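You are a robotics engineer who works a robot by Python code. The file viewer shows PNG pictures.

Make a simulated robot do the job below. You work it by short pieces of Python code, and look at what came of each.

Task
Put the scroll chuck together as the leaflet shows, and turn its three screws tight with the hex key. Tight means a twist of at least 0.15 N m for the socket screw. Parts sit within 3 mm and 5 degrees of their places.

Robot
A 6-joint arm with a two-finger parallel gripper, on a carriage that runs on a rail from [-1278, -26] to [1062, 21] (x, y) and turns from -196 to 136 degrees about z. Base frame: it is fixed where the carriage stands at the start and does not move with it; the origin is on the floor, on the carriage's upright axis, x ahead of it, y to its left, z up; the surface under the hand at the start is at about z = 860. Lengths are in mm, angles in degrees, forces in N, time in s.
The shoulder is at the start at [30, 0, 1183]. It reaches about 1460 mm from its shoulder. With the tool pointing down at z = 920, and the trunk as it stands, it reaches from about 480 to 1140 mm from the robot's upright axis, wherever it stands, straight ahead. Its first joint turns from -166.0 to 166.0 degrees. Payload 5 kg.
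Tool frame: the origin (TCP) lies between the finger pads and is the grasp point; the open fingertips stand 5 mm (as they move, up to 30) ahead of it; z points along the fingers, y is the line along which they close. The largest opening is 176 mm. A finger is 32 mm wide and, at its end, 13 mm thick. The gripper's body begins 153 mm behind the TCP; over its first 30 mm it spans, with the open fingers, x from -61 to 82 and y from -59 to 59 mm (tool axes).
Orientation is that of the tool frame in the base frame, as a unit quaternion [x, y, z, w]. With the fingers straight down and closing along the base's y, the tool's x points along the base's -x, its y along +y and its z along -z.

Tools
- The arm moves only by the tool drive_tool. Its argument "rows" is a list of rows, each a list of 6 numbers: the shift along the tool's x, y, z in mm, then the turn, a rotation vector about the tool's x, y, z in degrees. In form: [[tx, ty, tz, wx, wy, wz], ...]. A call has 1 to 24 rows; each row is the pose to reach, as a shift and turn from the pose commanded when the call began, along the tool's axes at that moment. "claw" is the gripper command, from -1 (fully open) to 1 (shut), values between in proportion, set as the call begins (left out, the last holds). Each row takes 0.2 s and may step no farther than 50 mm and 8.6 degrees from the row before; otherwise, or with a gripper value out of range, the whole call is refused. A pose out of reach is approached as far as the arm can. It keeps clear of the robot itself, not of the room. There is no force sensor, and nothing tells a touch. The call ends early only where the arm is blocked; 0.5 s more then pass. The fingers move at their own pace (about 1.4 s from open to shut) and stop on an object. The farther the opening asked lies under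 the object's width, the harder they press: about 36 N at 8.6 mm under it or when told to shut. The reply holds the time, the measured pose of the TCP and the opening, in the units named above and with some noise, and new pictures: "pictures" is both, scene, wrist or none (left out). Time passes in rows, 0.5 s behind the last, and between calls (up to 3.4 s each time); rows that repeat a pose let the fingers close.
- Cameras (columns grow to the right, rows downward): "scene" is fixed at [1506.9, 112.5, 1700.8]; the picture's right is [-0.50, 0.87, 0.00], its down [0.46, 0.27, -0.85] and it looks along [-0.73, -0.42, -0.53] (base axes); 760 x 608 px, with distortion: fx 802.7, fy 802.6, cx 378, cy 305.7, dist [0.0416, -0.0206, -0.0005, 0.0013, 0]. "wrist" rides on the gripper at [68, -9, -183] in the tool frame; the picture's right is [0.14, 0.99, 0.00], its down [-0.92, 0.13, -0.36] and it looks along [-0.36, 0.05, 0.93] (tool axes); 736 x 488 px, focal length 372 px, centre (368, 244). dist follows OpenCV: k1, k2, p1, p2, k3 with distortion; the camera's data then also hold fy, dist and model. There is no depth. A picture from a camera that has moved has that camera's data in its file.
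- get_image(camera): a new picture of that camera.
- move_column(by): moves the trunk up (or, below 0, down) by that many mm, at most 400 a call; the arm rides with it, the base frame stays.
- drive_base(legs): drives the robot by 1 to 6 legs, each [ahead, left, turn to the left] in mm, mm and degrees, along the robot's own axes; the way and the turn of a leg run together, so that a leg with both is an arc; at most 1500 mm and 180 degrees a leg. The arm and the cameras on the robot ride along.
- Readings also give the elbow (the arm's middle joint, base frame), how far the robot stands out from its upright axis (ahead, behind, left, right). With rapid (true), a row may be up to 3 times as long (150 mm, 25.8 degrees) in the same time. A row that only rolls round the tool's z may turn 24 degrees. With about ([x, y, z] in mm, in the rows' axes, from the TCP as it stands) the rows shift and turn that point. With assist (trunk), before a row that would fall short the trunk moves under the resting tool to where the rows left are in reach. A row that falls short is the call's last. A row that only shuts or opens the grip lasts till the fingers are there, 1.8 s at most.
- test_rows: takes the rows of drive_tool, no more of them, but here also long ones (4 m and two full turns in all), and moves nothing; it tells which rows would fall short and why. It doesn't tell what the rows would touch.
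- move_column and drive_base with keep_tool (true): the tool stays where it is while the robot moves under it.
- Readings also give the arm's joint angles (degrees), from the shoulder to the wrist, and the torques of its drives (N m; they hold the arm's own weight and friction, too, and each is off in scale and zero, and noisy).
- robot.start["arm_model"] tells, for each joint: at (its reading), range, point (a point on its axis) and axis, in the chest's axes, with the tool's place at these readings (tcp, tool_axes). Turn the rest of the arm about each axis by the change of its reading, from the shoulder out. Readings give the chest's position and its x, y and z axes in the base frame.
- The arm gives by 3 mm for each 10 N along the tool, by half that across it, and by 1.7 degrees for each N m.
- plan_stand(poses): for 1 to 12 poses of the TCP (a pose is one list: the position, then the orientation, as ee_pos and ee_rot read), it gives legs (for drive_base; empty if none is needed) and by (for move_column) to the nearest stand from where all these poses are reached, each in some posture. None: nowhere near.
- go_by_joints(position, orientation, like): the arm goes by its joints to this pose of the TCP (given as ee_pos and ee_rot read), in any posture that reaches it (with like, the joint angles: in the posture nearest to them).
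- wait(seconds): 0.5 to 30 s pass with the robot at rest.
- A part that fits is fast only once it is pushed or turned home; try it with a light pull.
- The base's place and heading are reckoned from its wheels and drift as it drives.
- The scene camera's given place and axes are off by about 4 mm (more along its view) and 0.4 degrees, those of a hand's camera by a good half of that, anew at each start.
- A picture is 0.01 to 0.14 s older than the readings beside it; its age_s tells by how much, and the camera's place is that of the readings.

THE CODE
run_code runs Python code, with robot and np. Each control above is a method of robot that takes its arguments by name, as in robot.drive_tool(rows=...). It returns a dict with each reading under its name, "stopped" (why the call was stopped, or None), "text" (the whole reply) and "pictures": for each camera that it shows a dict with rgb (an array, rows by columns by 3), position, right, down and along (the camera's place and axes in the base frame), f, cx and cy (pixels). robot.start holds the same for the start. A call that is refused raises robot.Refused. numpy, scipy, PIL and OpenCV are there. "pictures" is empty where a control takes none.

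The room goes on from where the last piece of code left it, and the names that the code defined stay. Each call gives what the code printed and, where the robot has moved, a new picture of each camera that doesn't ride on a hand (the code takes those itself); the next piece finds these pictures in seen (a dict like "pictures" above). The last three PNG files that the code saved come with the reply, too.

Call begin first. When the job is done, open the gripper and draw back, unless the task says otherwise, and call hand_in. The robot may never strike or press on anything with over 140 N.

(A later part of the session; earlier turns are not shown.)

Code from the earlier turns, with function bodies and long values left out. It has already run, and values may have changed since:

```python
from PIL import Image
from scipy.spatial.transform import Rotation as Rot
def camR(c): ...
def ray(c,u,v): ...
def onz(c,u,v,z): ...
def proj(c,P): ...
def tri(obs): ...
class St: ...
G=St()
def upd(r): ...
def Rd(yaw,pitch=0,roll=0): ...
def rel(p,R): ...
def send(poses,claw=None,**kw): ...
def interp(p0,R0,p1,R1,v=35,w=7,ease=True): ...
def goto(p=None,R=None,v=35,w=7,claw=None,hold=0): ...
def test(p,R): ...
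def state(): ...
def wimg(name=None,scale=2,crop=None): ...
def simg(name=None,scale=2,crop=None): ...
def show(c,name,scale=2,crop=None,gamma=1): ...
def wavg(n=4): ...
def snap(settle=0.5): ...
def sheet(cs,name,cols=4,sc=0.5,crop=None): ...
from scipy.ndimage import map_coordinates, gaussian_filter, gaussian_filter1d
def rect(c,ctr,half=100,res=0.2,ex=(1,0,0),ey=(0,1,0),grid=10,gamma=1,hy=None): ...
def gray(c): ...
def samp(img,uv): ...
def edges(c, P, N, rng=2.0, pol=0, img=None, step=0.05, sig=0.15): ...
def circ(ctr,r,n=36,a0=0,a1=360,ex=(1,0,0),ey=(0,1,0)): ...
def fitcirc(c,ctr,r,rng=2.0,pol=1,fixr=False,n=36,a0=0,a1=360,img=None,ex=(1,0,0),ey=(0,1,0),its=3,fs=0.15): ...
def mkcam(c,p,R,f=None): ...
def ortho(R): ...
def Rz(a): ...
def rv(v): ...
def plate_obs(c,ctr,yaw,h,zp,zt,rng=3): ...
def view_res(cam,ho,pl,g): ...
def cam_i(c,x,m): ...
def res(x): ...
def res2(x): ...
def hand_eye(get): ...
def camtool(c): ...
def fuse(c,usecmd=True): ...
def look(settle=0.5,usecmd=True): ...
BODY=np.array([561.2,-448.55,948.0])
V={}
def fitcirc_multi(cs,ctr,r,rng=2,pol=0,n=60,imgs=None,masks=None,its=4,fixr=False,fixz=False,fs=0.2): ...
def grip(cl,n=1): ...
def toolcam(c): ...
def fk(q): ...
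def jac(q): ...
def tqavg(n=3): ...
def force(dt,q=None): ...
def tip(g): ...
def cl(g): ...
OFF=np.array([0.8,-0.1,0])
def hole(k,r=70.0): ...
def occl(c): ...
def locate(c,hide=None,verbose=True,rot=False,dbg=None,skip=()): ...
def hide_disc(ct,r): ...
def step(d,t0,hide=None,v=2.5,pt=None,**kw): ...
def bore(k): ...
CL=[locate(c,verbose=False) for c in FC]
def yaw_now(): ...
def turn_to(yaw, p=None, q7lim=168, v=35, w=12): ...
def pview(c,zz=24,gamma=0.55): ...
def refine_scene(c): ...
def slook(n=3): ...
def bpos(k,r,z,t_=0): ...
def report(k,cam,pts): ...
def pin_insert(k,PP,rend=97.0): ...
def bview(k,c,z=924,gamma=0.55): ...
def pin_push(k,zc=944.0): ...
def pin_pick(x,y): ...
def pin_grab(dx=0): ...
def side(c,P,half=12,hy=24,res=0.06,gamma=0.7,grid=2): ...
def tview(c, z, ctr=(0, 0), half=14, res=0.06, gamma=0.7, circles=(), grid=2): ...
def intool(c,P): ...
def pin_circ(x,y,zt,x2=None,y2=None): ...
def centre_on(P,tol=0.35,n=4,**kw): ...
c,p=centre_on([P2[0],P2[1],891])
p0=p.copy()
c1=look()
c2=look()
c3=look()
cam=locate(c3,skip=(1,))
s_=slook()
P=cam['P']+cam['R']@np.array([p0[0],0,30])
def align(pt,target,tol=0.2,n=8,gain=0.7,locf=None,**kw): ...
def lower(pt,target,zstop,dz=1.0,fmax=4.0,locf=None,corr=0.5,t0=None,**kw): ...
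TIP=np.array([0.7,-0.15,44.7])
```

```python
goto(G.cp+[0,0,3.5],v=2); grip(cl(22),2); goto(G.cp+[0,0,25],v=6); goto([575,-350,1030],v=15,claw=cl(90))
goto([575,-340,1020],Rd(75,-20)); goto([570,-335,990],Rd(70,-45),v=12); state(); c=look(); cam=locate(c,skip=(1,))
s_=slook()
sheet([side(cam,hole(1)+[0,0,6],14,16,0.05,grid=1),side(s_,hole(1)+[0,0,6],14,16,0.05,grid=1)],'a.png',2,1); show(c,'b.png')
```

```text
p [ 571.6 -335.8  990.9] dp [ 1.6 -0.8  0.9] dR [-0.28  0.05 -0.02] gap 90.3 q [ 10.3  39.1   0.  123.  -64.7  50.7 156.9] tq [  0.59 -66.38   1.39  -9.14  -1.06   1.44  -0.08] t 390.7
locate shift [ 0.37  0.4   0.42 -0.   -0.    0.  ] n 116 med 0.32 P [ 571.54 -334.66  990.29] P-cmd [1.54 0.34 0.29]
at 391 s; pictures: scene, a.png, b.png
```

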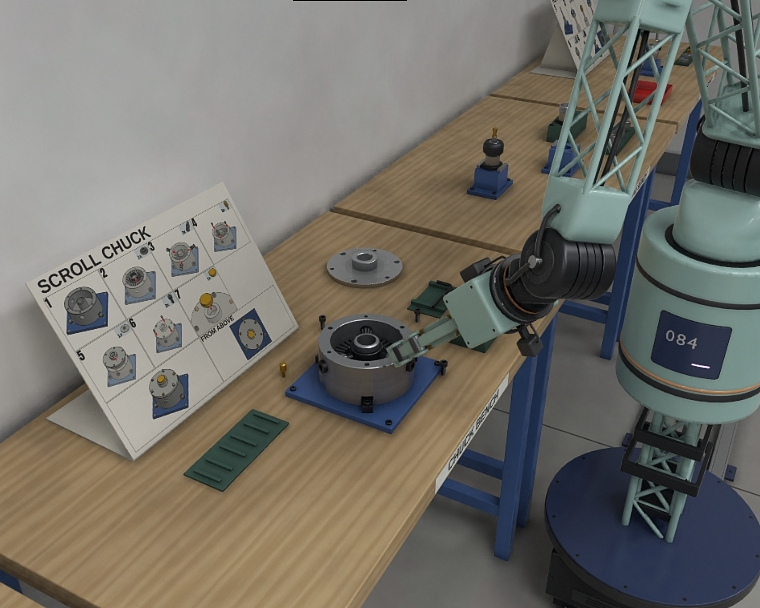

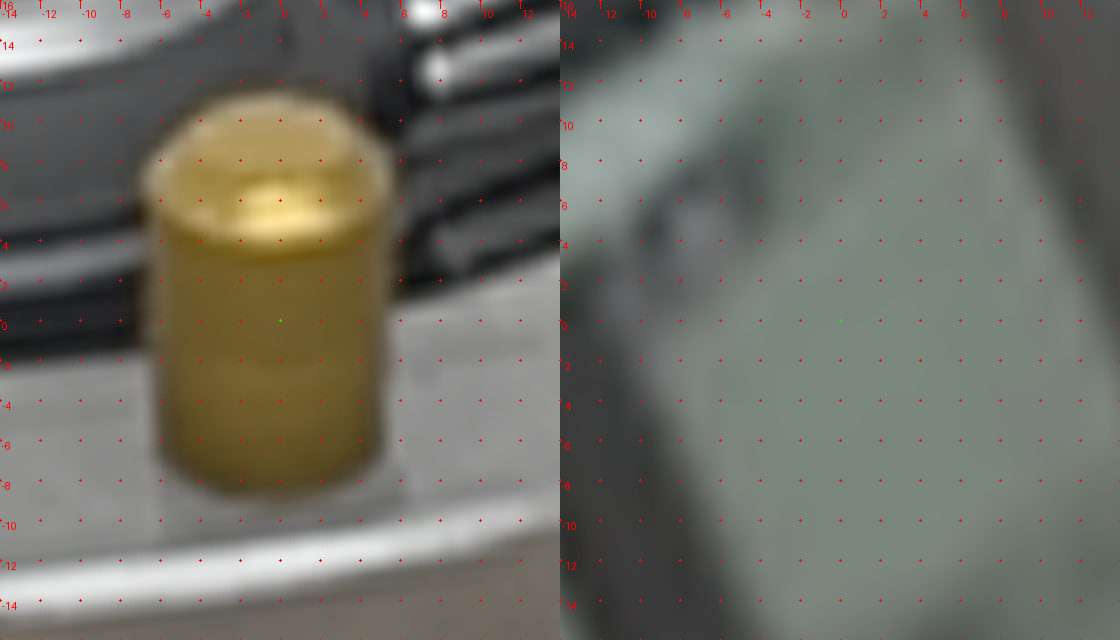

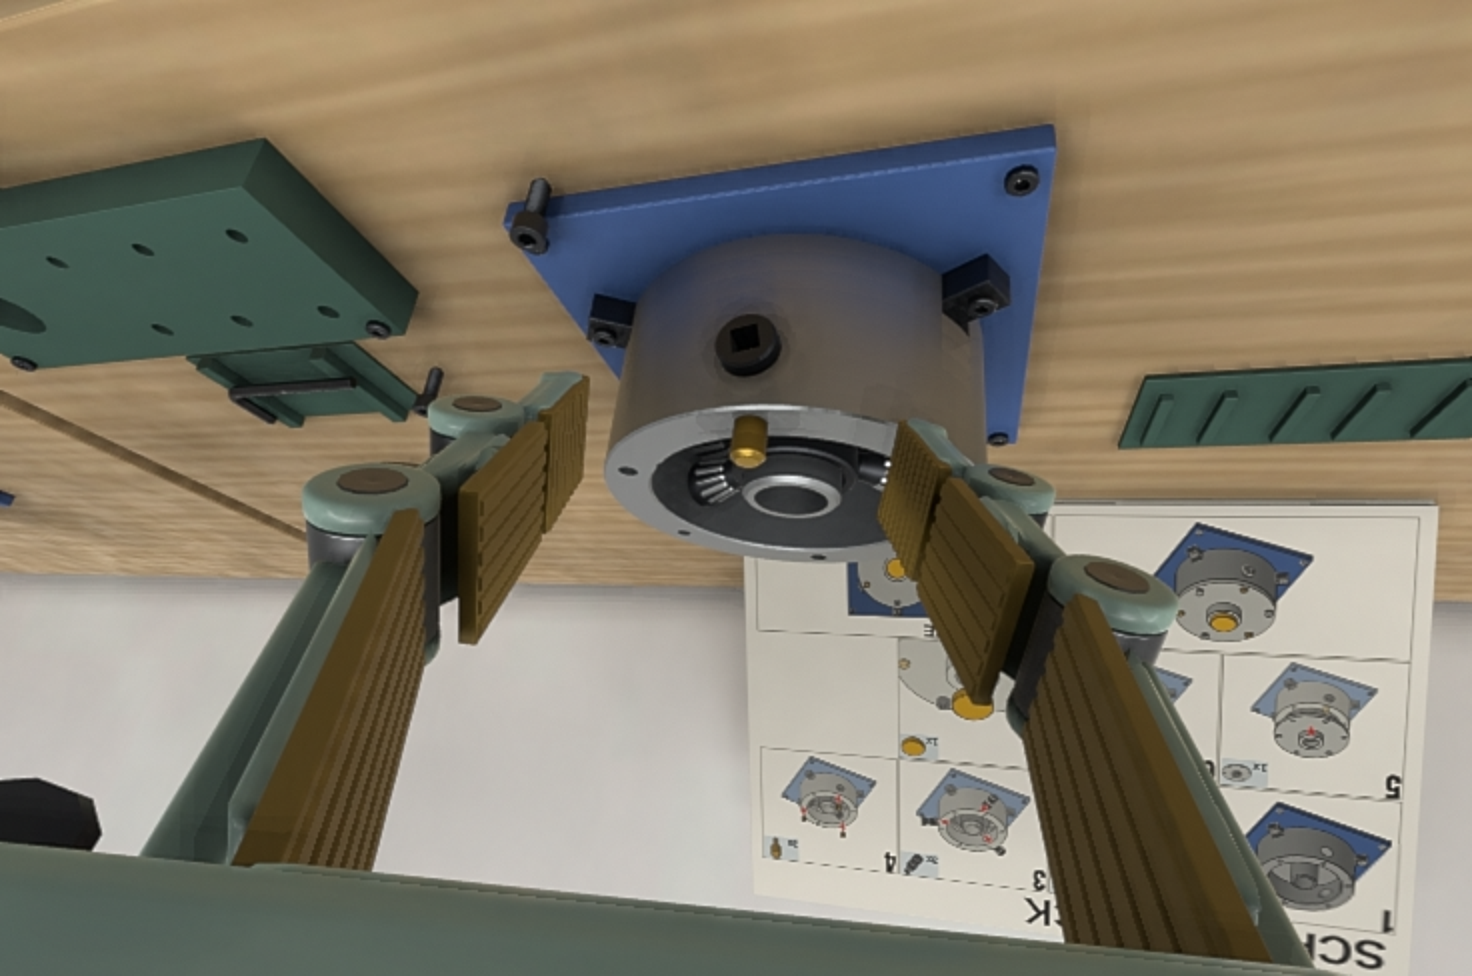

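```python
goto([575,-340,1030],Rd(75,-20),v=15); goto([590,-400,1040],Rd(90,0),claw=cl(26))
P1,e=tri([(CL[k],*uv) for k,uv in [(0,(408,311)),(13,(315,82))]]); print(P1,e)
goto([623,-583,1020]); goto([623,-583,940],v=20); c=look(); state()
sheet([tview(c,c['P'][2]-890.5)],'a.png',1,1)
```

```text
[ 622.33 -585.29  865.65] [array([-1.3,  0.2]), array([-1.5,  0.3])]
p [ 626.4 -583.8  940. ] dp [ 3.4 -0.8  0. ] dR [-0.    0.16  0.16] gap 26.0 q [44.4 45.8  0.  94.1 -0.1 40.1 45.6] tq [  0.79 -82.58   1.32 -17.17  -0.31   0.01  -0.11] t 397.7
at 398 s; pictures: scene, a.png
```

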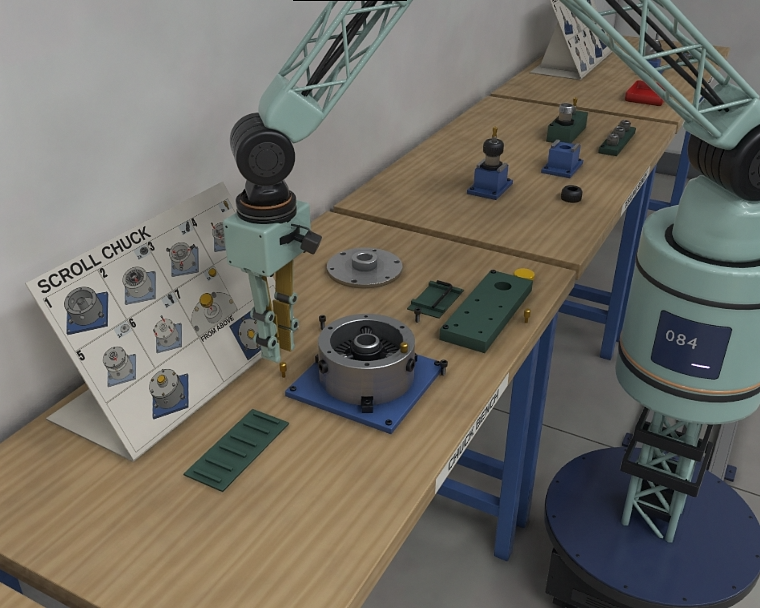

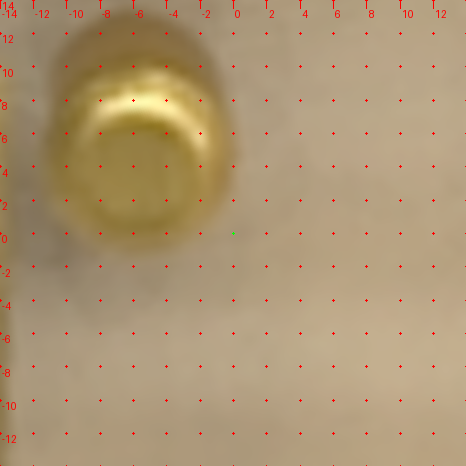

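```python
def findpin(c,zt,guess=None):
    tc=toolcam(c); a=c['rgb'].astype(float); gold=100*(a[...,0]+a[...,1]-2*a[...,2])/(a.sum(2)+20); gold=gaussian_filter(gold,0.3)
    bl=a[...,2]
    if guess is None:
        best=None
        P,N=circ([0,0,zt+2],1,24,80,280)
        for x in np.arange(-8,8.1,0.5):
            for y in np.arange(-6.5,6.6,0.5):
                C=np.array([x,y,zt+2]); sc=np.median(samp(bl,proj(tc,C+N*6.7))-samp(bl,proj(tc,C+N*4.7)))
                if best is None or sc>best[0]: best=(sc,x,y)
        guess=best[1:]
    ct,r,e=fitcirc(tc,[guess[0],guess[1],zt+2],5.7,1.2,1,fixr=True,n=40,a0=80,a1=280,img=bl)
    return np.array([ct[0],ct[1],zt]),e
def centre_pin(ztop=890.5,tol=0.45,n=5,xt=0.0,finder=None):
    finder=finder or findpin
    for i in range(n):
        c=look(); p,e=finder(c,c['P'][2]-ztop); print('in tool',p,round(e,2))
        if abs(p[1])<tol and abs(p[0]-xt)<1.2: break
        g=0.6 if np.hypot(p[0]-xt,p[1])<2 else 1
        if i<n-1: goto(G.cp+G.cR@np.array([p[0]-xt,p[1],0])*g,v=3)
    return c,p
c,p=centre_pin(tol=1.0); a=tview(c,p[2],circles=pin_circ(*p))
goto([G.cp[0],G.cp[1],906],v=8); c,p=centre_pin()
sheet([a,tview(c,p[2],circles=pin_circ(*p))],'a.png',2,1)
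```

```text
in tool [ 3.94 -5.47 49.59] 0.07
in tool [ 0.46  0.25 50.32] 0.05
in tool [ 1.33  0.95 15.5 ] 0.07
in tool [-0.26  0.56 15.9 ] 0.08
in tool [-0.04  0.41 14.49] 0.06
at 404 s; pictures: scene, a.png
```

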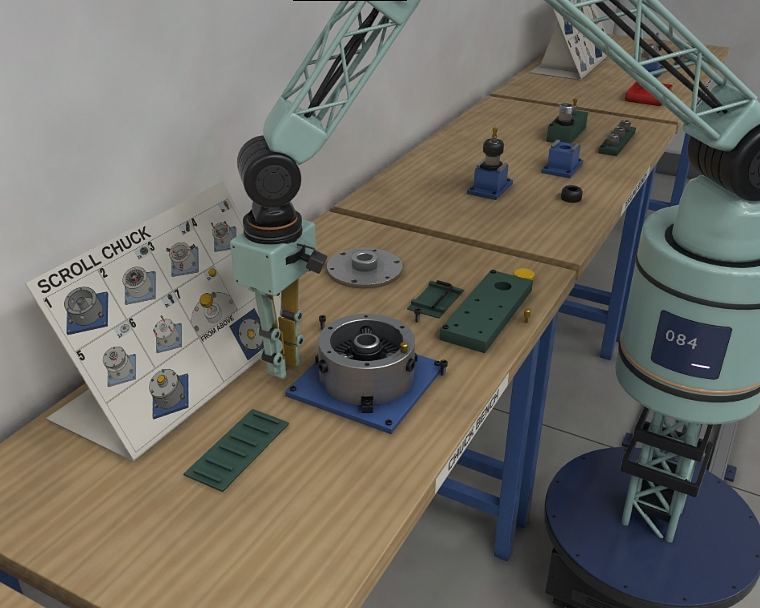

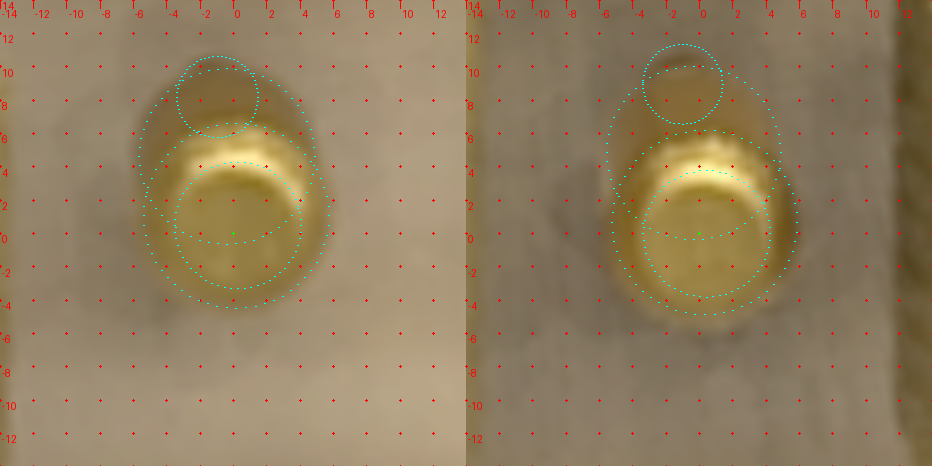

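```python
def grab_and_carry(k,zt=15.0,yaw=None,zh=54):
    grip(cl(16),2); grip(1,3); print('gap',G.gap)
    goto(G.cp+[0,0,15],v=4); goto([G.cp[0],G.cp[1],1030],v=20); c2=look()
    turn_to(yaw if yaw is not None else yaw_now(),hole(k)+[0,0,82]-OFF,v=25); goto(hole(k)+[0,0,zh]-OFF,v=10); c3=look(); state()
    return c2,c3
c2b,c3b=grab_and_carry(5)
for x in (c2,c3,c2b,c3b): print(findpin(x,15,(0,0)))
p,_=findpin(c2b,15,(0,0))
sheet([tview(x,15,circles=pin_circ(*p)) for x in (c2b,c3b)]+[tview(x,15) for x in (c2b,c3b)],'a.png',2,1)
```

```text
gap 11.9
p [ 623.7 -483.6 1002.9] dp [ 2.02 -1.32  0.9 ] dR [0.   0.16 0.16] gap 11.9 q [ 39.1  37.5   0.  103.   -0.1  39.5  50.9] tq [  0.79 -74.1    1.46 -17.13  -0.34   0.01  -0.1 ] t 413.1
(array([ 0.67, -0.16, 15.  ]), np.float64(0.047902990123995834))
(array([ 0.65, -0.  , 15.  ]), np.float64(0.13295720561489374))
(array([-0.84, -0.1 , 15.  ]), np.float64(0.06151248580316745))
(array([-0.54, -0.02, 15.  ]), np.float64(0.09544964661739644))
at 413 s; pictures: scene, a.png
```

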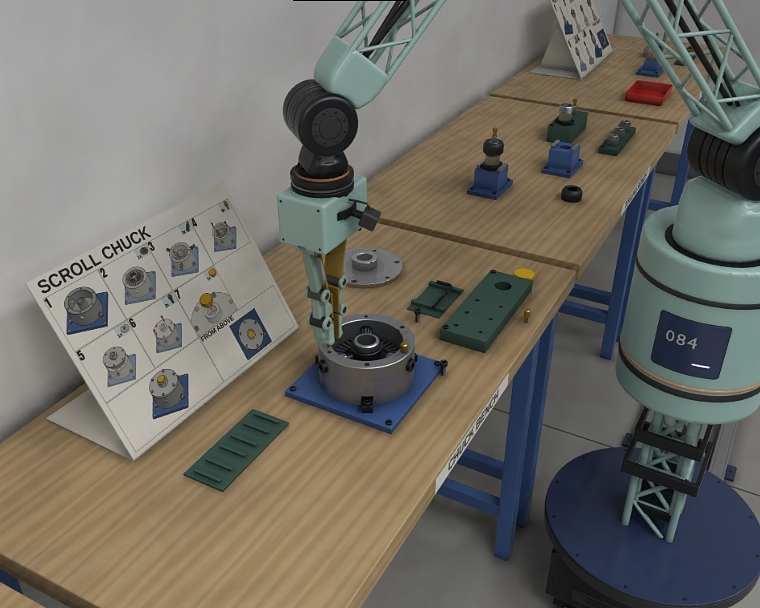

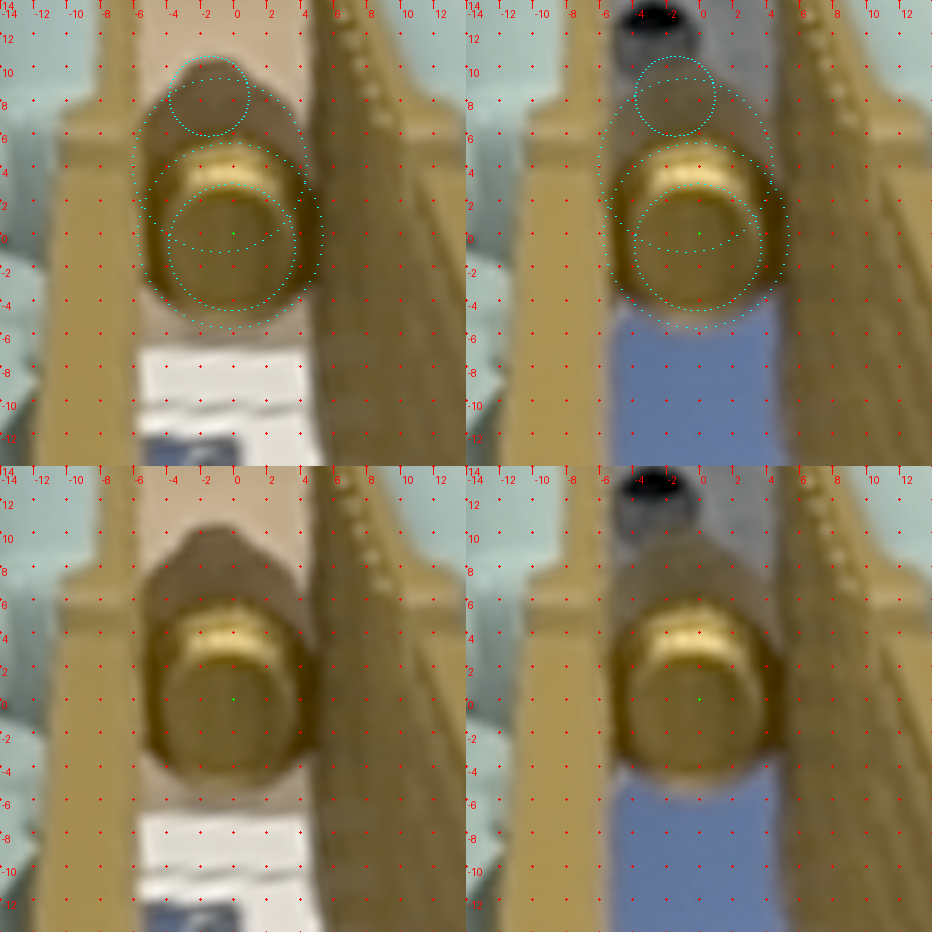

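```python
def pin_in(k,TIP,skip):
    c=look(); cam=locate(c,skip=skip); e=cam['P']+cam['R']@TIP-hole(k); print(e)
    goto(G.cp-e+[0,0,1.8],v=3)
    align(TIP,hole(k),tol=0.5,gain=0.5,skip=skip)
    e,F=lower(TIP,hole(k),-3,corr=0.3,skip=skip)
    if e[2]>-3: print('not in'); return False
    e,F=lower(TIP,hole(k),-18,dz=lambda z:3 if z>-11 else 1.5,fmax=10,corr=0,t0=G.t0,skip=skip)
    return e[2]<-12
if pin_in(5,np.array([-0.55,0.05,44.7]),(1,5)):
    goto(G.cp+[0,0,3.5],v=2); grip(cl(22),2); c=look(); cam=locate(c,skip=(1,5)); p,_=findpin(c,cam['P'][2]-963.3); print('top',cam['P']+cam['R']@p-hole(5))
    goto(G.cp+[0,0,25],v=6); goto(G.cp+[0,0,50],v=15)
```

```text
locate shift [ 0.07  0.96 -0.02  0.   -0.01 -0.03] n 118 med 0.18 P [ 623.58 -481.94 1003.46] P-cmd [1.89 0.34 1.46]
[ 1.07 -0.15 10.76]
 align e [-0.41 -1.98  0.96]
 align e [-0.3  -0.25  0.78]
 e [-0.32 -0.14 -0.59] P-cmd [ 1.29 -0.91  0.07] F [ 0.08  0.23 -0.3 ] gap 11.9
 e [-0.32 -0.13 -1.55] P-cmd [ 1.14 -0.91  0.11] F [ 0.13 -0.07 -0.7 ] gap 11.9
 e [-0.3  -0.11 -2.6 ] P-cmd [ 1.08 -0.94  0.06] F [ 0.13 -0.05 -0.35] gap 11.9
 e [ 0.28  0.29 -3.68] P-cmd [ 1.65 -0.53 -0.02] F [-0.58  0.03 -0.19] gap 11.9
 e [ 0.24  0.23 -6.99] P-cmd [ 1.52 -0.58 -0.33] F [-0.    0.03 -0.77] gap 11.9
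 e [ 0.23  0.23 -9.66] P-cmd [ 1.5  -0.68 -0.  ] F [-0.02 -0.17 -0.61] gap 11.9
 e [  0.25   0.28 -13.67] P-cmd [ 1.57 -0.61 -1.01] F [ 0.11  0.19 -0.93] gap 11.9
 e [  0.14   0.27 -14.23] P-cmd [ 1.43 -0.6  -0.07] F [0.16 0.19 2.49] gap 11.9
 e [  0.14   0.27 -14.24] P-cmd [ 1.43 -0.59  1.42] F [0.14 0.15 6.15] gap 11.9
 e [  0.07   0.2  -14.28] P-cmd [ 1.29 -0.67  2.88] F [1.7  1.79 9.25] gap 11.9
 e [  0.08   0.17 -14.37] P-cmd [ 1.36 -0.66  4.28] F [-0.06  0.54 14.04] gap 11.9
locate shift [ 0.56 -0.08 -0.27  0.01 -0.    0.02] n 93 med 0.12 P [ 622.32 -481.14  977.43] P-cmd [ 1.13 -0.18 -0.11]
top [-3.02 -4.58 15.31]
at 434 s; pictures: scene
```

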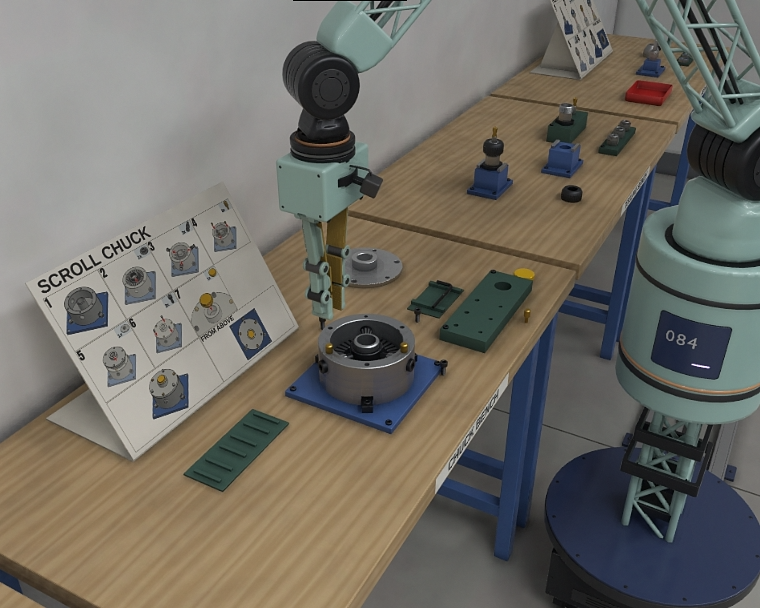

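```python
goto([700,-450,1060],claw=cl(26))
def drive(dx):
    p0=G.p.copy(); b0=np.array(G.r['robot x, y, heading']); ch0=np.array(G.r['chest position'])
    r=upd(robot.drive_base(legs=[[dx,dx*0.0201,0]])); print(r['stopped'],r['robot x, y, heading'],r['chest position'],r['chest axes'])
    upd(robot.wait(seconds=1.0))
    b1=np.array(G.r['robot x, y, heading']); Rr=Rz(b1[2]-b0[2]); 
    G.cp=Rr@(G.cp-np.r_[b0[:2],0])+np.r_[b1[:2],0]; G.cR=Rr@G.cR; state()
drive(-200)
```

```text
None [-195.4, -2.6, -0.1] [-196.1, -4.3, 1183.2] [[1.0, -0.0025, 0.0], [0.0025, 1.0, 0.0], [0.0, 0.0, 1.0]]
p [ 505.3 -455.  1060.9] dp [ 3.72 -2.82  0.9 ] dR [ 0.08  0.08 -0.26] gap 26.3 q [33.7 37.2  0.  94.5 -0.1 48.3 56.3] tq [  0.82 -76.38   1.37 -18.64  -0.36  -0.03  -0.16] t 437.9
at 438 s; pictures: scene
```

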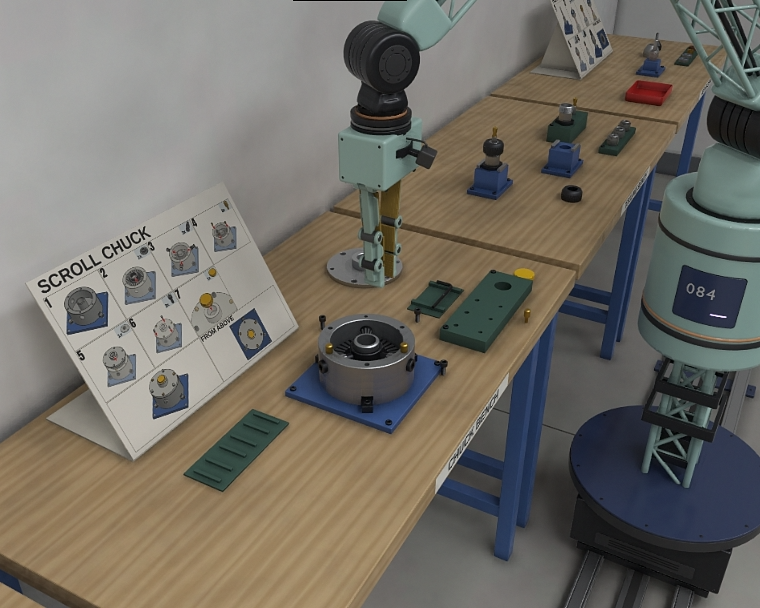

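```python
G.Rw=np.eye(3); G.tw=np.zeros(3)
def upd(r):
    G.r=r; G.p=G.Rw@np.array(r['ee_pos'],float)+G.tw; G.R=G.Rw@Rot.from_quat(r['ee_rot']).as_matrix(); G.gap=r['finger_gap']; G.q=np.array(r['joint angles']); G.tq=np.array(r['joint torques'])
    return r
def wimg(name=None,scale=2,crop=None):
    c=dict(robot.get_image(camera='wrist')['pictures']['wrist'])
    c['position']=G.Rw@c['position']+G.tw
    for k in ('right','down','along'): c[k]=G.Rw@c[k]
    c['tp']=G.p.copy(); c['tR']=G.R.copy(); c['cp']=G.cp.copy(); c['cR']=G.cR.copy(); c['gap']=G.gap
    if name: show(c,name,scale,crop)
    return c
def locate_big(c,skip=(),ztop=946.9,**kw):
    ct,r,e=fitcirc(c,[BODY[0],BODY[1],ztop],79.6,10,0,fixr=True,n=120,its=4)
    d=np.array([BODY[0]-ct[0],BODY[1]-ct[1],0]); c2=mkcam(c,c['position']+d,camR(c))
    cam=locate(c2,skip=skip,verbose=False,rot=True,**kw); c2=mkcam(c,cam['position'],camR(cam))
    return locate(c2,skip=skip,verbose=False,rot=True,**kw)
def register(skip,locf=None,zs=1035,poses=None):
    locf=locf or locate_big
    D=[];A=[];DC=[];AC=[]
    for d,y in poses or [((0,10,0),90),((-15,0,10),75),((15,20,0),105),((0,-10,15),120),((10,0,-5),100),((-10,15,5),90)]:
        turn_to(y,np.array([BODY[0],BODY[1],zs])+d,v=15); c=look(usecmd=False); cam=locf(c,skip=skip)
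        D.append(cam['P']-c['P']); A.append(np.degrees(Rot.from_matrix(cam['R']@c['R'].T).as_rotvec())); DC.append(cam['P']-G.cp-OFF); AC.append(np.degrees(Rot.from_matrix(cam['R']@G.cR.T).as_rotvec()))
    print(np.c_[D,A,DC,AC])
    d=np.median(D,0); a=np.median(A,0)[2]; dc=np.mean(DC,0); ac=np.mean(AC,0)[2]
    ctr=np.array([BODY[0],BODY[1],zs]); G.tw=Rz(a)@(G.tw-ctr)+ctr+d; G.Rw=Rz(a)@G.Rw
    G.cp=Rz(ac)@(G.cp-ctr)+ctr+dc; G.cR=Rz(ac)@G.cR; upd(G.r); print('shift',d,a,'cmd',dc,ac)
grip(cl(130))
register((1,5))
c=look(); cam=locate(c,skip=(1,5),dbg='a.png')
```

```text
[[ 0.27  0.49 -0.15 -0.02 -0.01 -0.07  3.53 -3.1   0.18 -0.09  0.15 -0.1 ]
 [ 1.15  0.5  -0.88  0.06  0.05 -0.01  3.1  -1.37 -0.24 -0.11  0.03 -0.16]
 [-0.21  0.56 -0.37 -0.08  0.03 -0.11  3.73 -2.8  -0.51  0.    0.18 -0.28]
 [ 0.4   0.97  0.57 -0.06  0.05 -0.1   3.2  -2.47  1.51  0.07  0.02 -0.49]
 [ 0.21  0.27  0.03 -0.02  0.   -0.05  2.36 -2.36  0.55 -0.1   0.13 -0.19]
 [-0.56  0.69  0.15 -0.08  0.03 -0.05  2.91 -2.57 -0.12 -0.22 -0.03 -0.13]]
shift [ 0.24  0.53 -0.06] -0.06409320574592611 cmd [ 3.14 -2.45  0.23] -0.22592387823682392
locate shift [-0.64 -0.06 -0.05 -0.02  0.01  0.  ] n 172 med 0.27 P [ 554.92 -436.38 1039.77] P-cmd [ 0.52 -0.42 -0.46]
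at 450 s; pictures: scene, a.png
```

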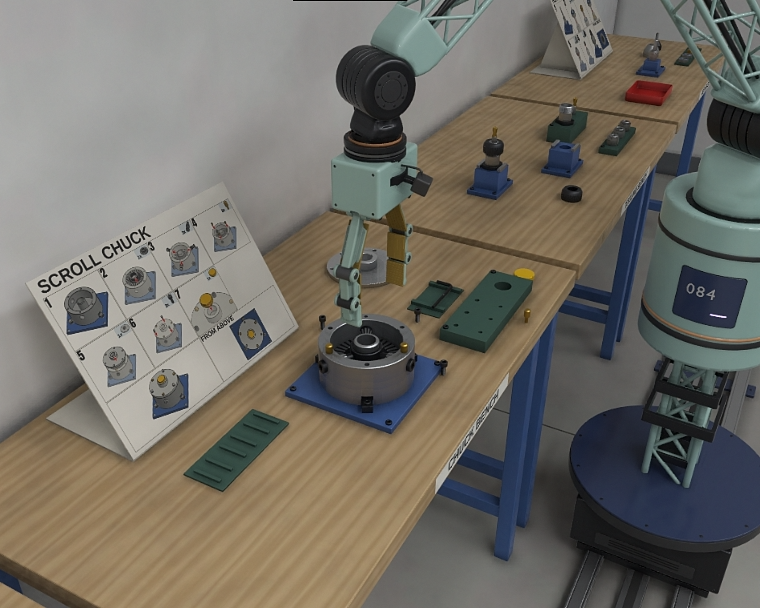

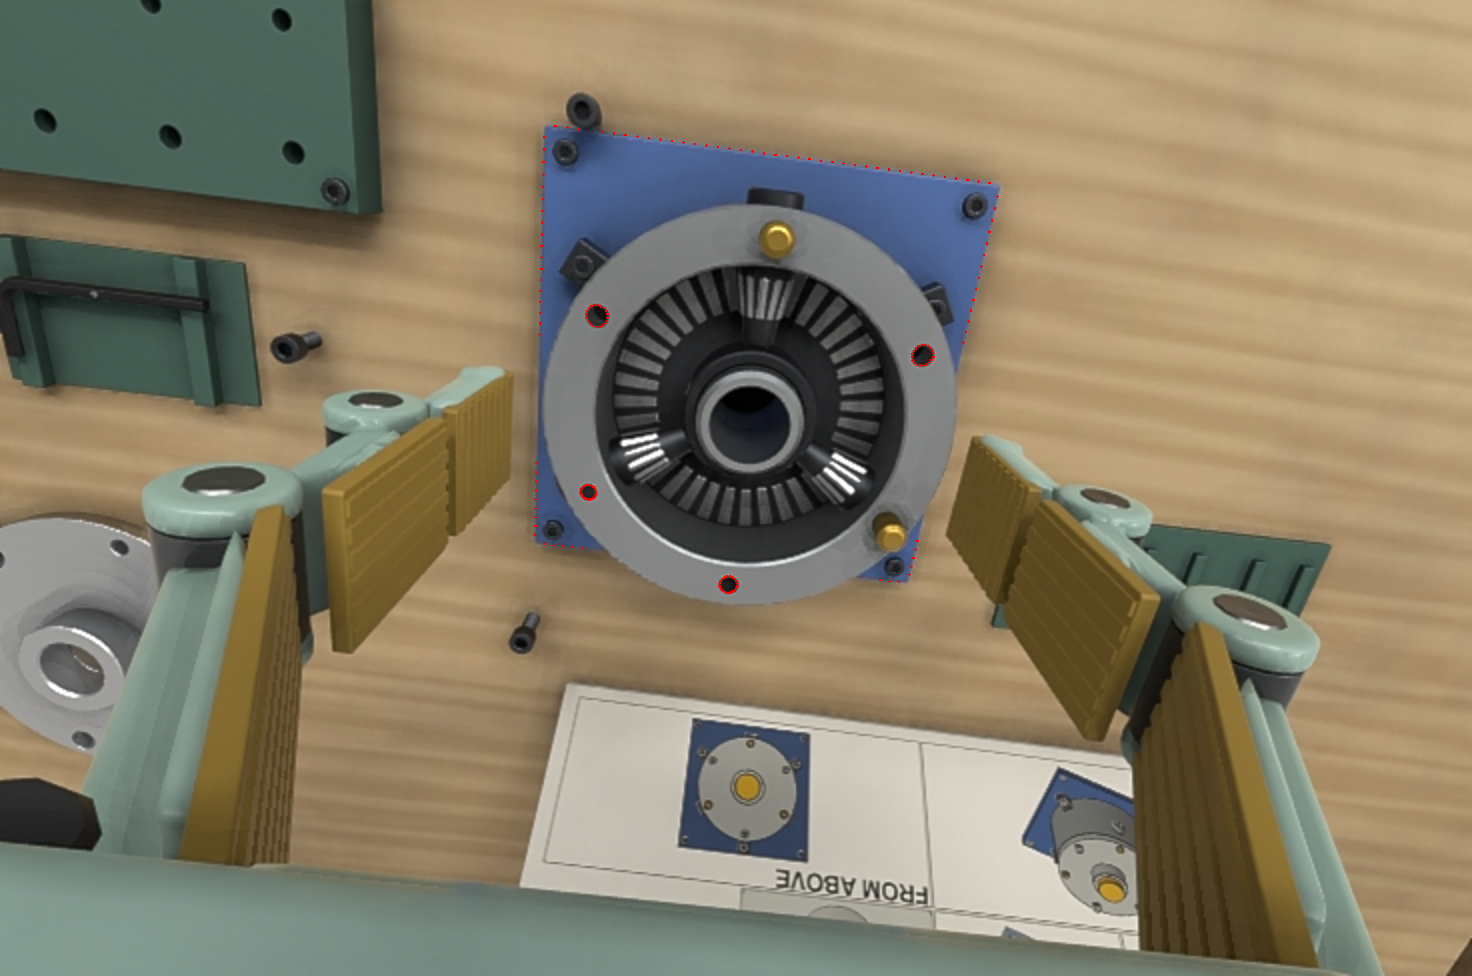

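```python
turn_to(90,[400,-400,1030]); goto([290,-440,980]); V['k1']=look(); state()
goto([290,-440,960],Rd(90,20)); V['k2']=look(); state()
goto([290,-400,990],Rd(90,0)); goto([270,-350,980]); V['k3']=look(); state()
goto([255,-281,960]); V['k4']=look(); state()
sheet([V[k] for k in ('k1','k2','k3','k4')],'a.png',2,1)
```

```text
p [ 290.75 -439.47  981.14] dp [0.75 0.53 1.14] dR [-0.24 -0.08 -0.15] gap 129.9 q [ 43.4  31.6   0.  121.4  -0.2  26.9  46.7] tq [  0.6  -62.69   1.46 -12.59  -0.37  -0.11  -0.16] t 454.4
p [ 291.25 -439.07  960.84] dp [1.25 0.93 0.84] dR [-0.29  0.15  0.04] gap 129.9 q [ 50.   38.9   0.  111.3  17.3  46.6  26. ] tq [  0.48 -70.78   1.31 -12.54  -0.1    0.64  -0.03] t 456.2
p [ 270.35 -348.44  980.24] dp [0.35 1.56 0.24] dR [ 0.08  0.08 -0.15] gap 129.9 q [ 38.3  28.1   0.  130.7   0.   21.3  51.7] tq [  0.71 -54.99   1.41 -11.49  -0.35   0.01  -0.13] t 458.7
p [ 254.33 -282.23  959.84] dp [-0.67 -1.23 -0.16] dR [ 0.08  0.08 -0.23] gap 129.9 q [ 33.3  27.8   0.  137.5   0.1  14.9  56.6] tq [  0.81 -51.53   1.36  -9.08  -0.37   0.    -0.11] t 460.2
at 460 s; pictures: scene, a.png
```

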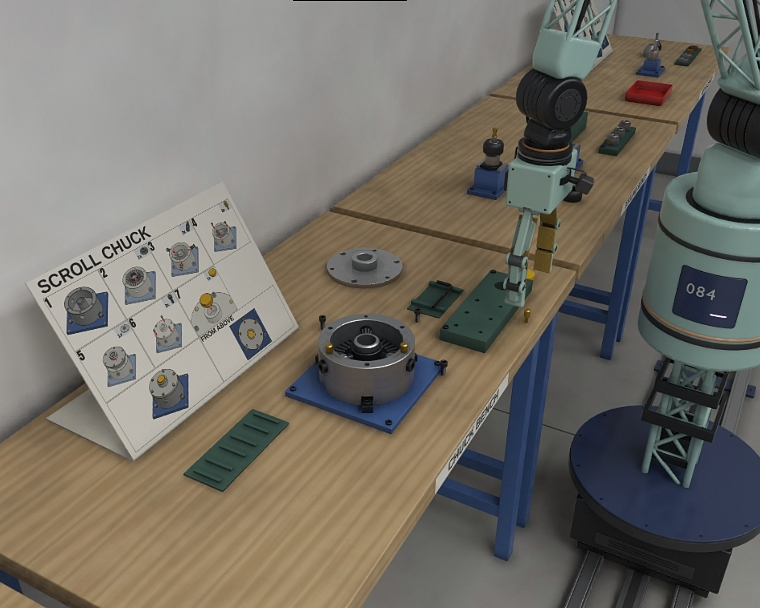

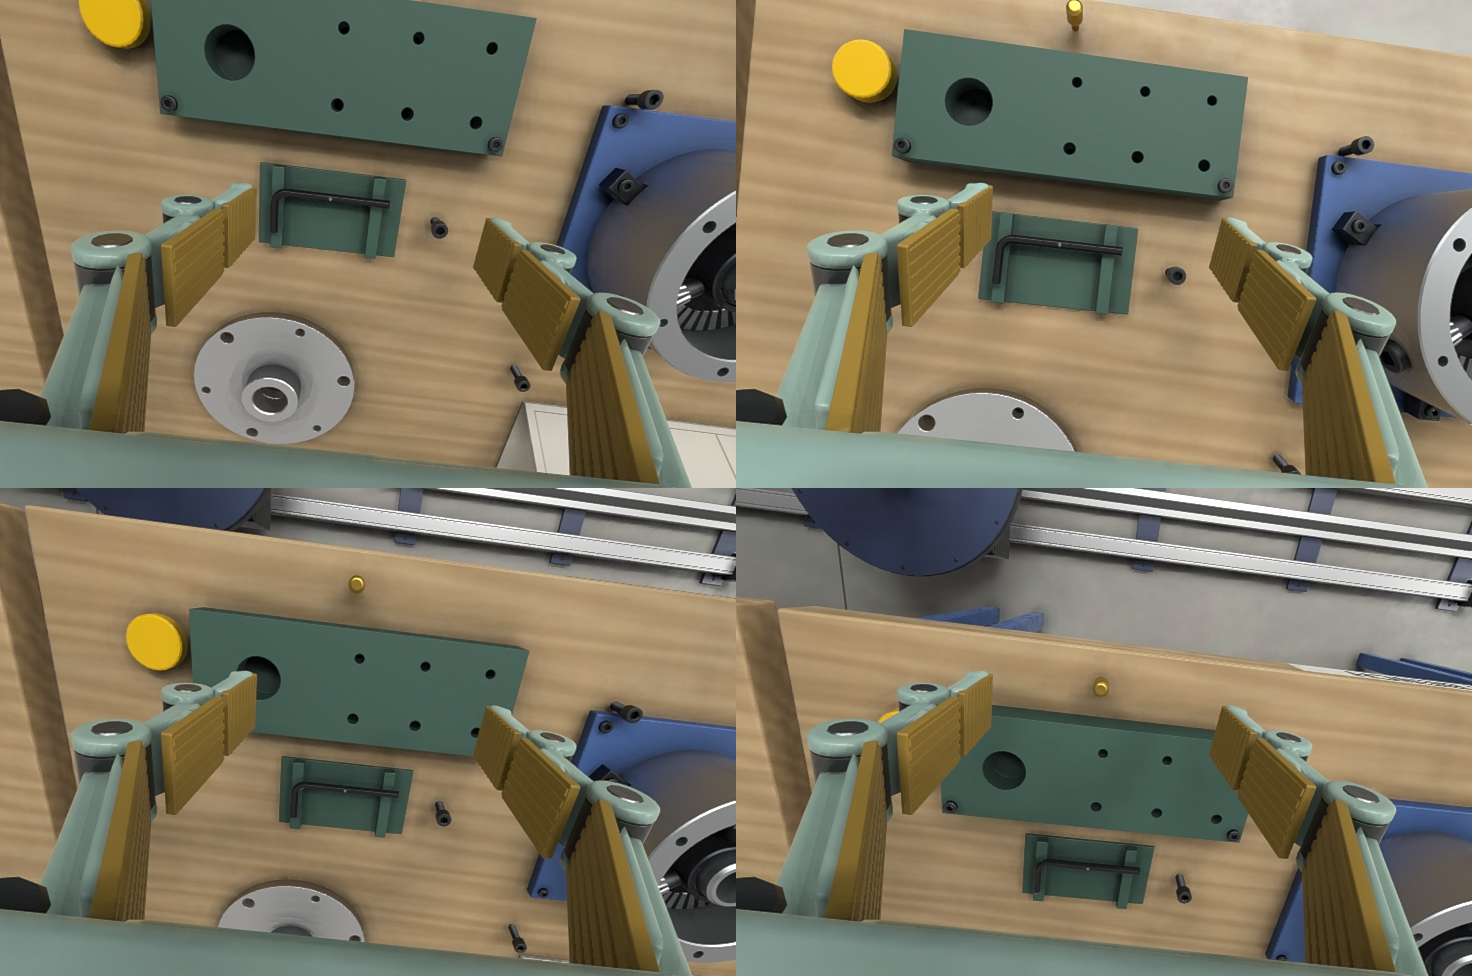

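```python
P3,e=tri([(V['k2'],339,7),(V['k3'],357,95),(V['k4'],365,200)]); print(P3,e)
grip(cl(26)); goto(np.array([P3[0],P3[1],930])-OFF,v=15)
c,p=centre_pin(tol=1.0); a=tview(c,p[2],circles=pin_circ(*p))
goto([G.cp[0],G.cp[1],906],v=8); c,p=centre_pin(); state()
sheet([a,tview(c,p[2],circles=pin_circ(*p))],'a.png',2,1)
```

```text
[ 251.74 -279.13  886.08] [array([ 0.2, -0.1]), array([-0.4,  0.4]), array([ 0.1, -0.3])]
in tool [-0.15 -0.95 40.49] 0.05
in tool [ 0.25 -0.85 15.74] 0.03
in tool [ 0.3  -0.84 15.74] 0.04
in tool [-1.15 -0.33 15.71] 0.09
p [ 250.73 -277.62  906.34] dp [0.81 1.08 0.34] dR [ 0.08  0.08 -0.23] gap 26.1 q [ 33.2  33.5   0.  139.1   0.2   7.5  56.6] tq [  0.46 -56.19   1.03  -6.28  -0.37   0.04  -0.11] t 466.4
at 466 s; pictures: scene, a.png
```

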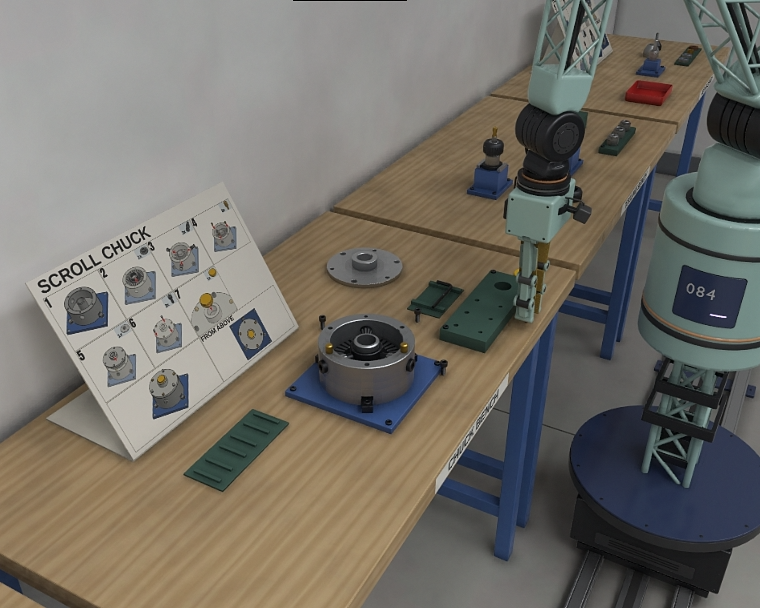

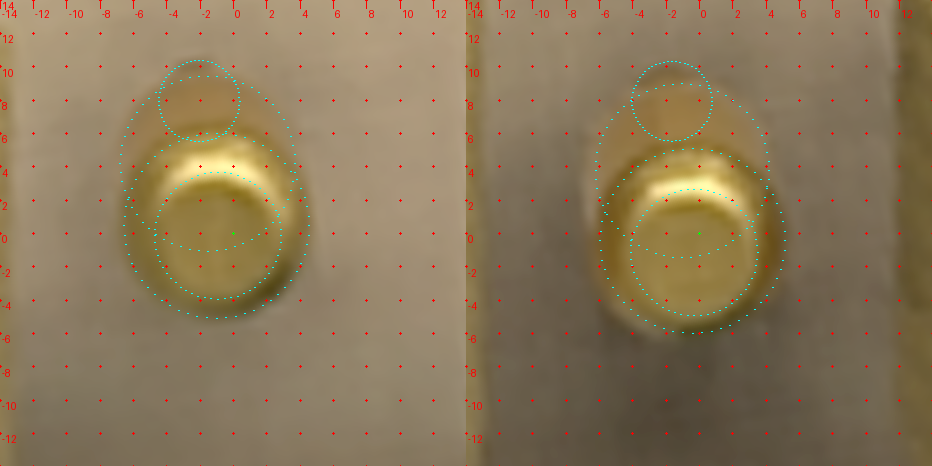

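```python
c2c,c3c=grab_and_carry(3)
for x in (c2c,c3c): print(findpin(x,15.6,(-1,0)))
p,_=findpin(c2c,15.6,(-1,0))
sheet([tview(x,15.6,circles=pin_circ(*p)) for x in (c2c,c3c)]+[tview(x,15.6) for x in (c2c,c3c)],'a.png',2,1)
```

```text
gap 11.8
p [ 502.   -482.9  1001.94] dp [ 1.54  1.7  -0.06] dR [ 0.16  0.16 -0.23] gap 11.8 q [35.5 41.4  0.  94.2  0.  44.6 54.4] tq [  0.51 -80.04   1.06 -17.89  -0.44  -0.03  -0.11] t 477.0
(array([-1.32, -0.02, 15.6 ]), np.float64(0.05288440656727505))
(array([-0.97,  0.23, 15.6 ]), np.float64(0.12850743877509563))
at 477 s; pictures: scene, a.png
```

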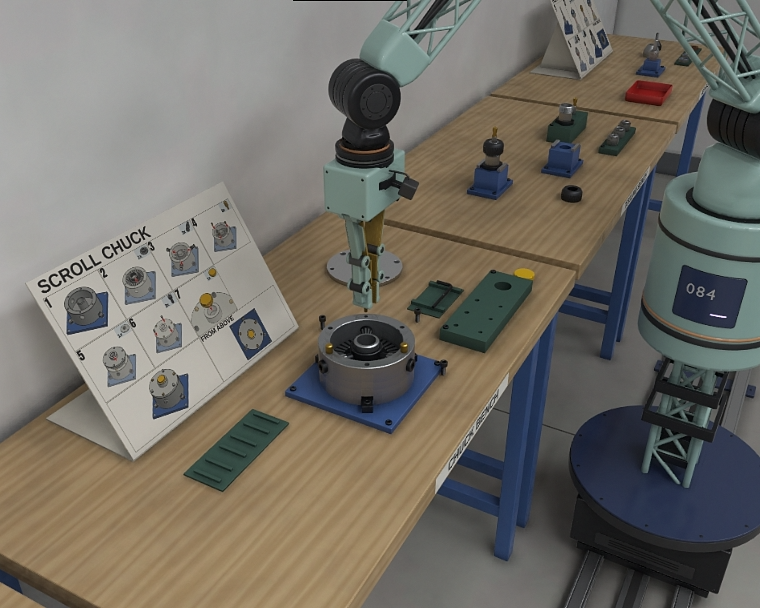

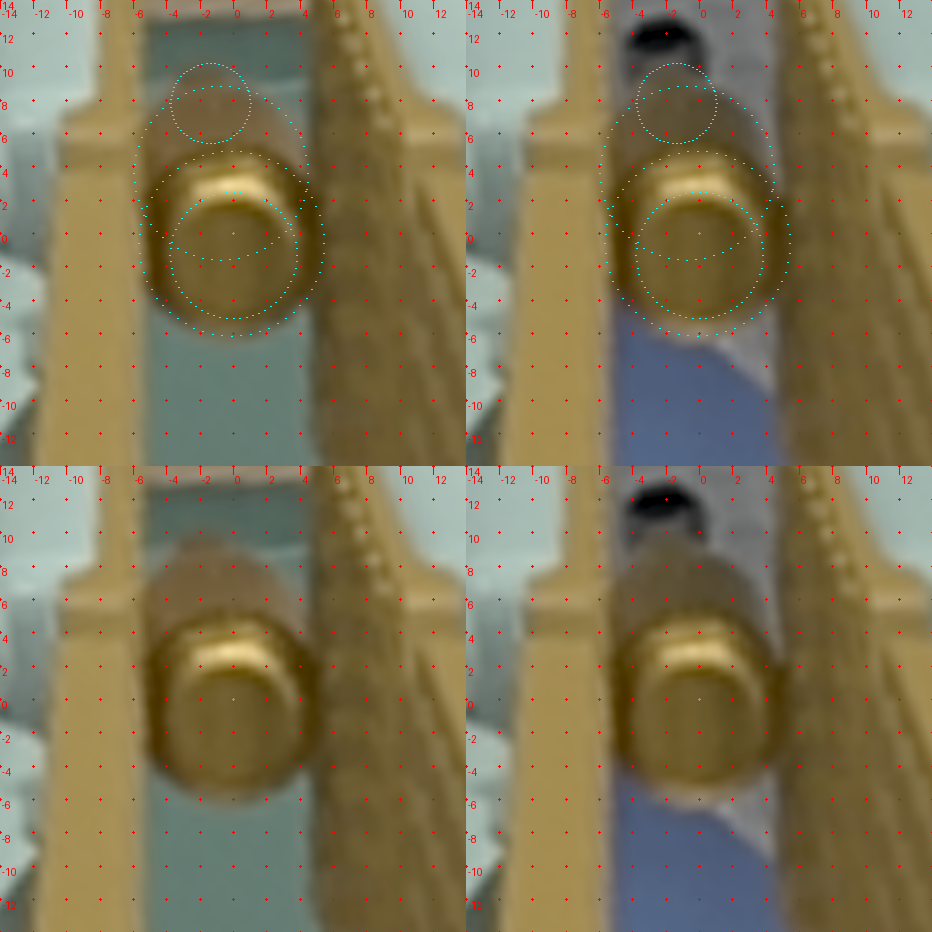

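```python
if pin_in(3,np.array([-1.3,-0.2,45.2]),(1,3,5)):
    goto(G.cp+[0,0,3.5],v=2); grip(cl(22),2)
    goto(G.cp+[0,0,25],v=6); goto(G.cp+[0,0,50],v=15,claw=cl(150))
    goto([561,-455,1030]); c=look(); cam=locate(c,skip=(1,3,5)); V['pins']=cam
    Image.fromarray(rect(cam,BODY+[0,0,15],90,0.18,gamma=0.7)).save('a.png')
    s_=slook(); show(s_,'b.png',6,(300,295,435,410))
```

```text
locate shift [ 0.28  0.13  0.95  0.   -0.    0.01] n 108 med 0.11 P [ 501.76 -483.62 1002.89] P-cmd [1.3  0.99 0.89]
[ 0.18 -0.13  9.69]
 align e [ 0.45 -0.45  1.34]
 align e [-0.55 -0.89  1.05]
 align e [ 0.41 -0.4   2.17]
 align e [-0.99 -0.11  1.98]
 align e [-0.07  0.48  1.03]
 e [ 0.44 -0.38 -0.08] P-cmd [ 1.35 -0.19  0.01] F [-0.21 -0.11 -0.5 ] gap 11.8
 e [-0.01  0.52 -1.02] P-cmd [1.07 0.6  0.07] F [-0.13 -0.11  0.21] gap 11.8
 e [-0.04  0.52 -1.06] P-cmd [1.04 0.76 1.03] F [ 0.01 -0.07 -0.07] gap 11.8
 e [ 0.34 -0.16 -3.05] P-cmd [1.4  0.23 0.04] F [ 0.07  0.57 -0.27] gap 11.8
 e [ 0.34 -0.2  -4.54] P-cmd [1.34 0.15 1.56] F [-0.14 -0.16  0.09] gap 11.8
 e [ 0.16 -0.25 -8.32] P-cmd [1.15 0.12 0.78] F [ 0.48  1.32 -0.  ] gap 11.8
 e [ -0.2   -0.19 -11.69] P-cmd [0.67 0.14 0.41] F [1.96 1.72 0.35] gap 11.8
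 e [ -0.19  -0.21 -12.94] P-cmd [0.77 0.15 0.65] F [ 0.88  0.36 -0.2 ] gap 11.8
 e [  0.03  -0.3  -13.81] P-cmd [1.09 0.13 1.28] F [-0.14  0.81  2.63] gap 11.8
 e [  0.05  -0.29 -14.08] P-cmd [1.09 0.01 2.51] F [-1.04  2.22  5.47] gap 11.8
 e [  0.06  -0.36 -14.14] P-cmd [0.97 0.08 3.96] F [-0.56  0.51 10.18] gap 11.8
locate shift [ 0.47 -0.09 -0.01 -0.02  0.   -0.02] n 149 med 0.22 P [ 562.63 -454.82 1030.  ] P-cmd [1.63 0.18 0.  ]
at 501 s; pictures: scene, a.png, b.png
```

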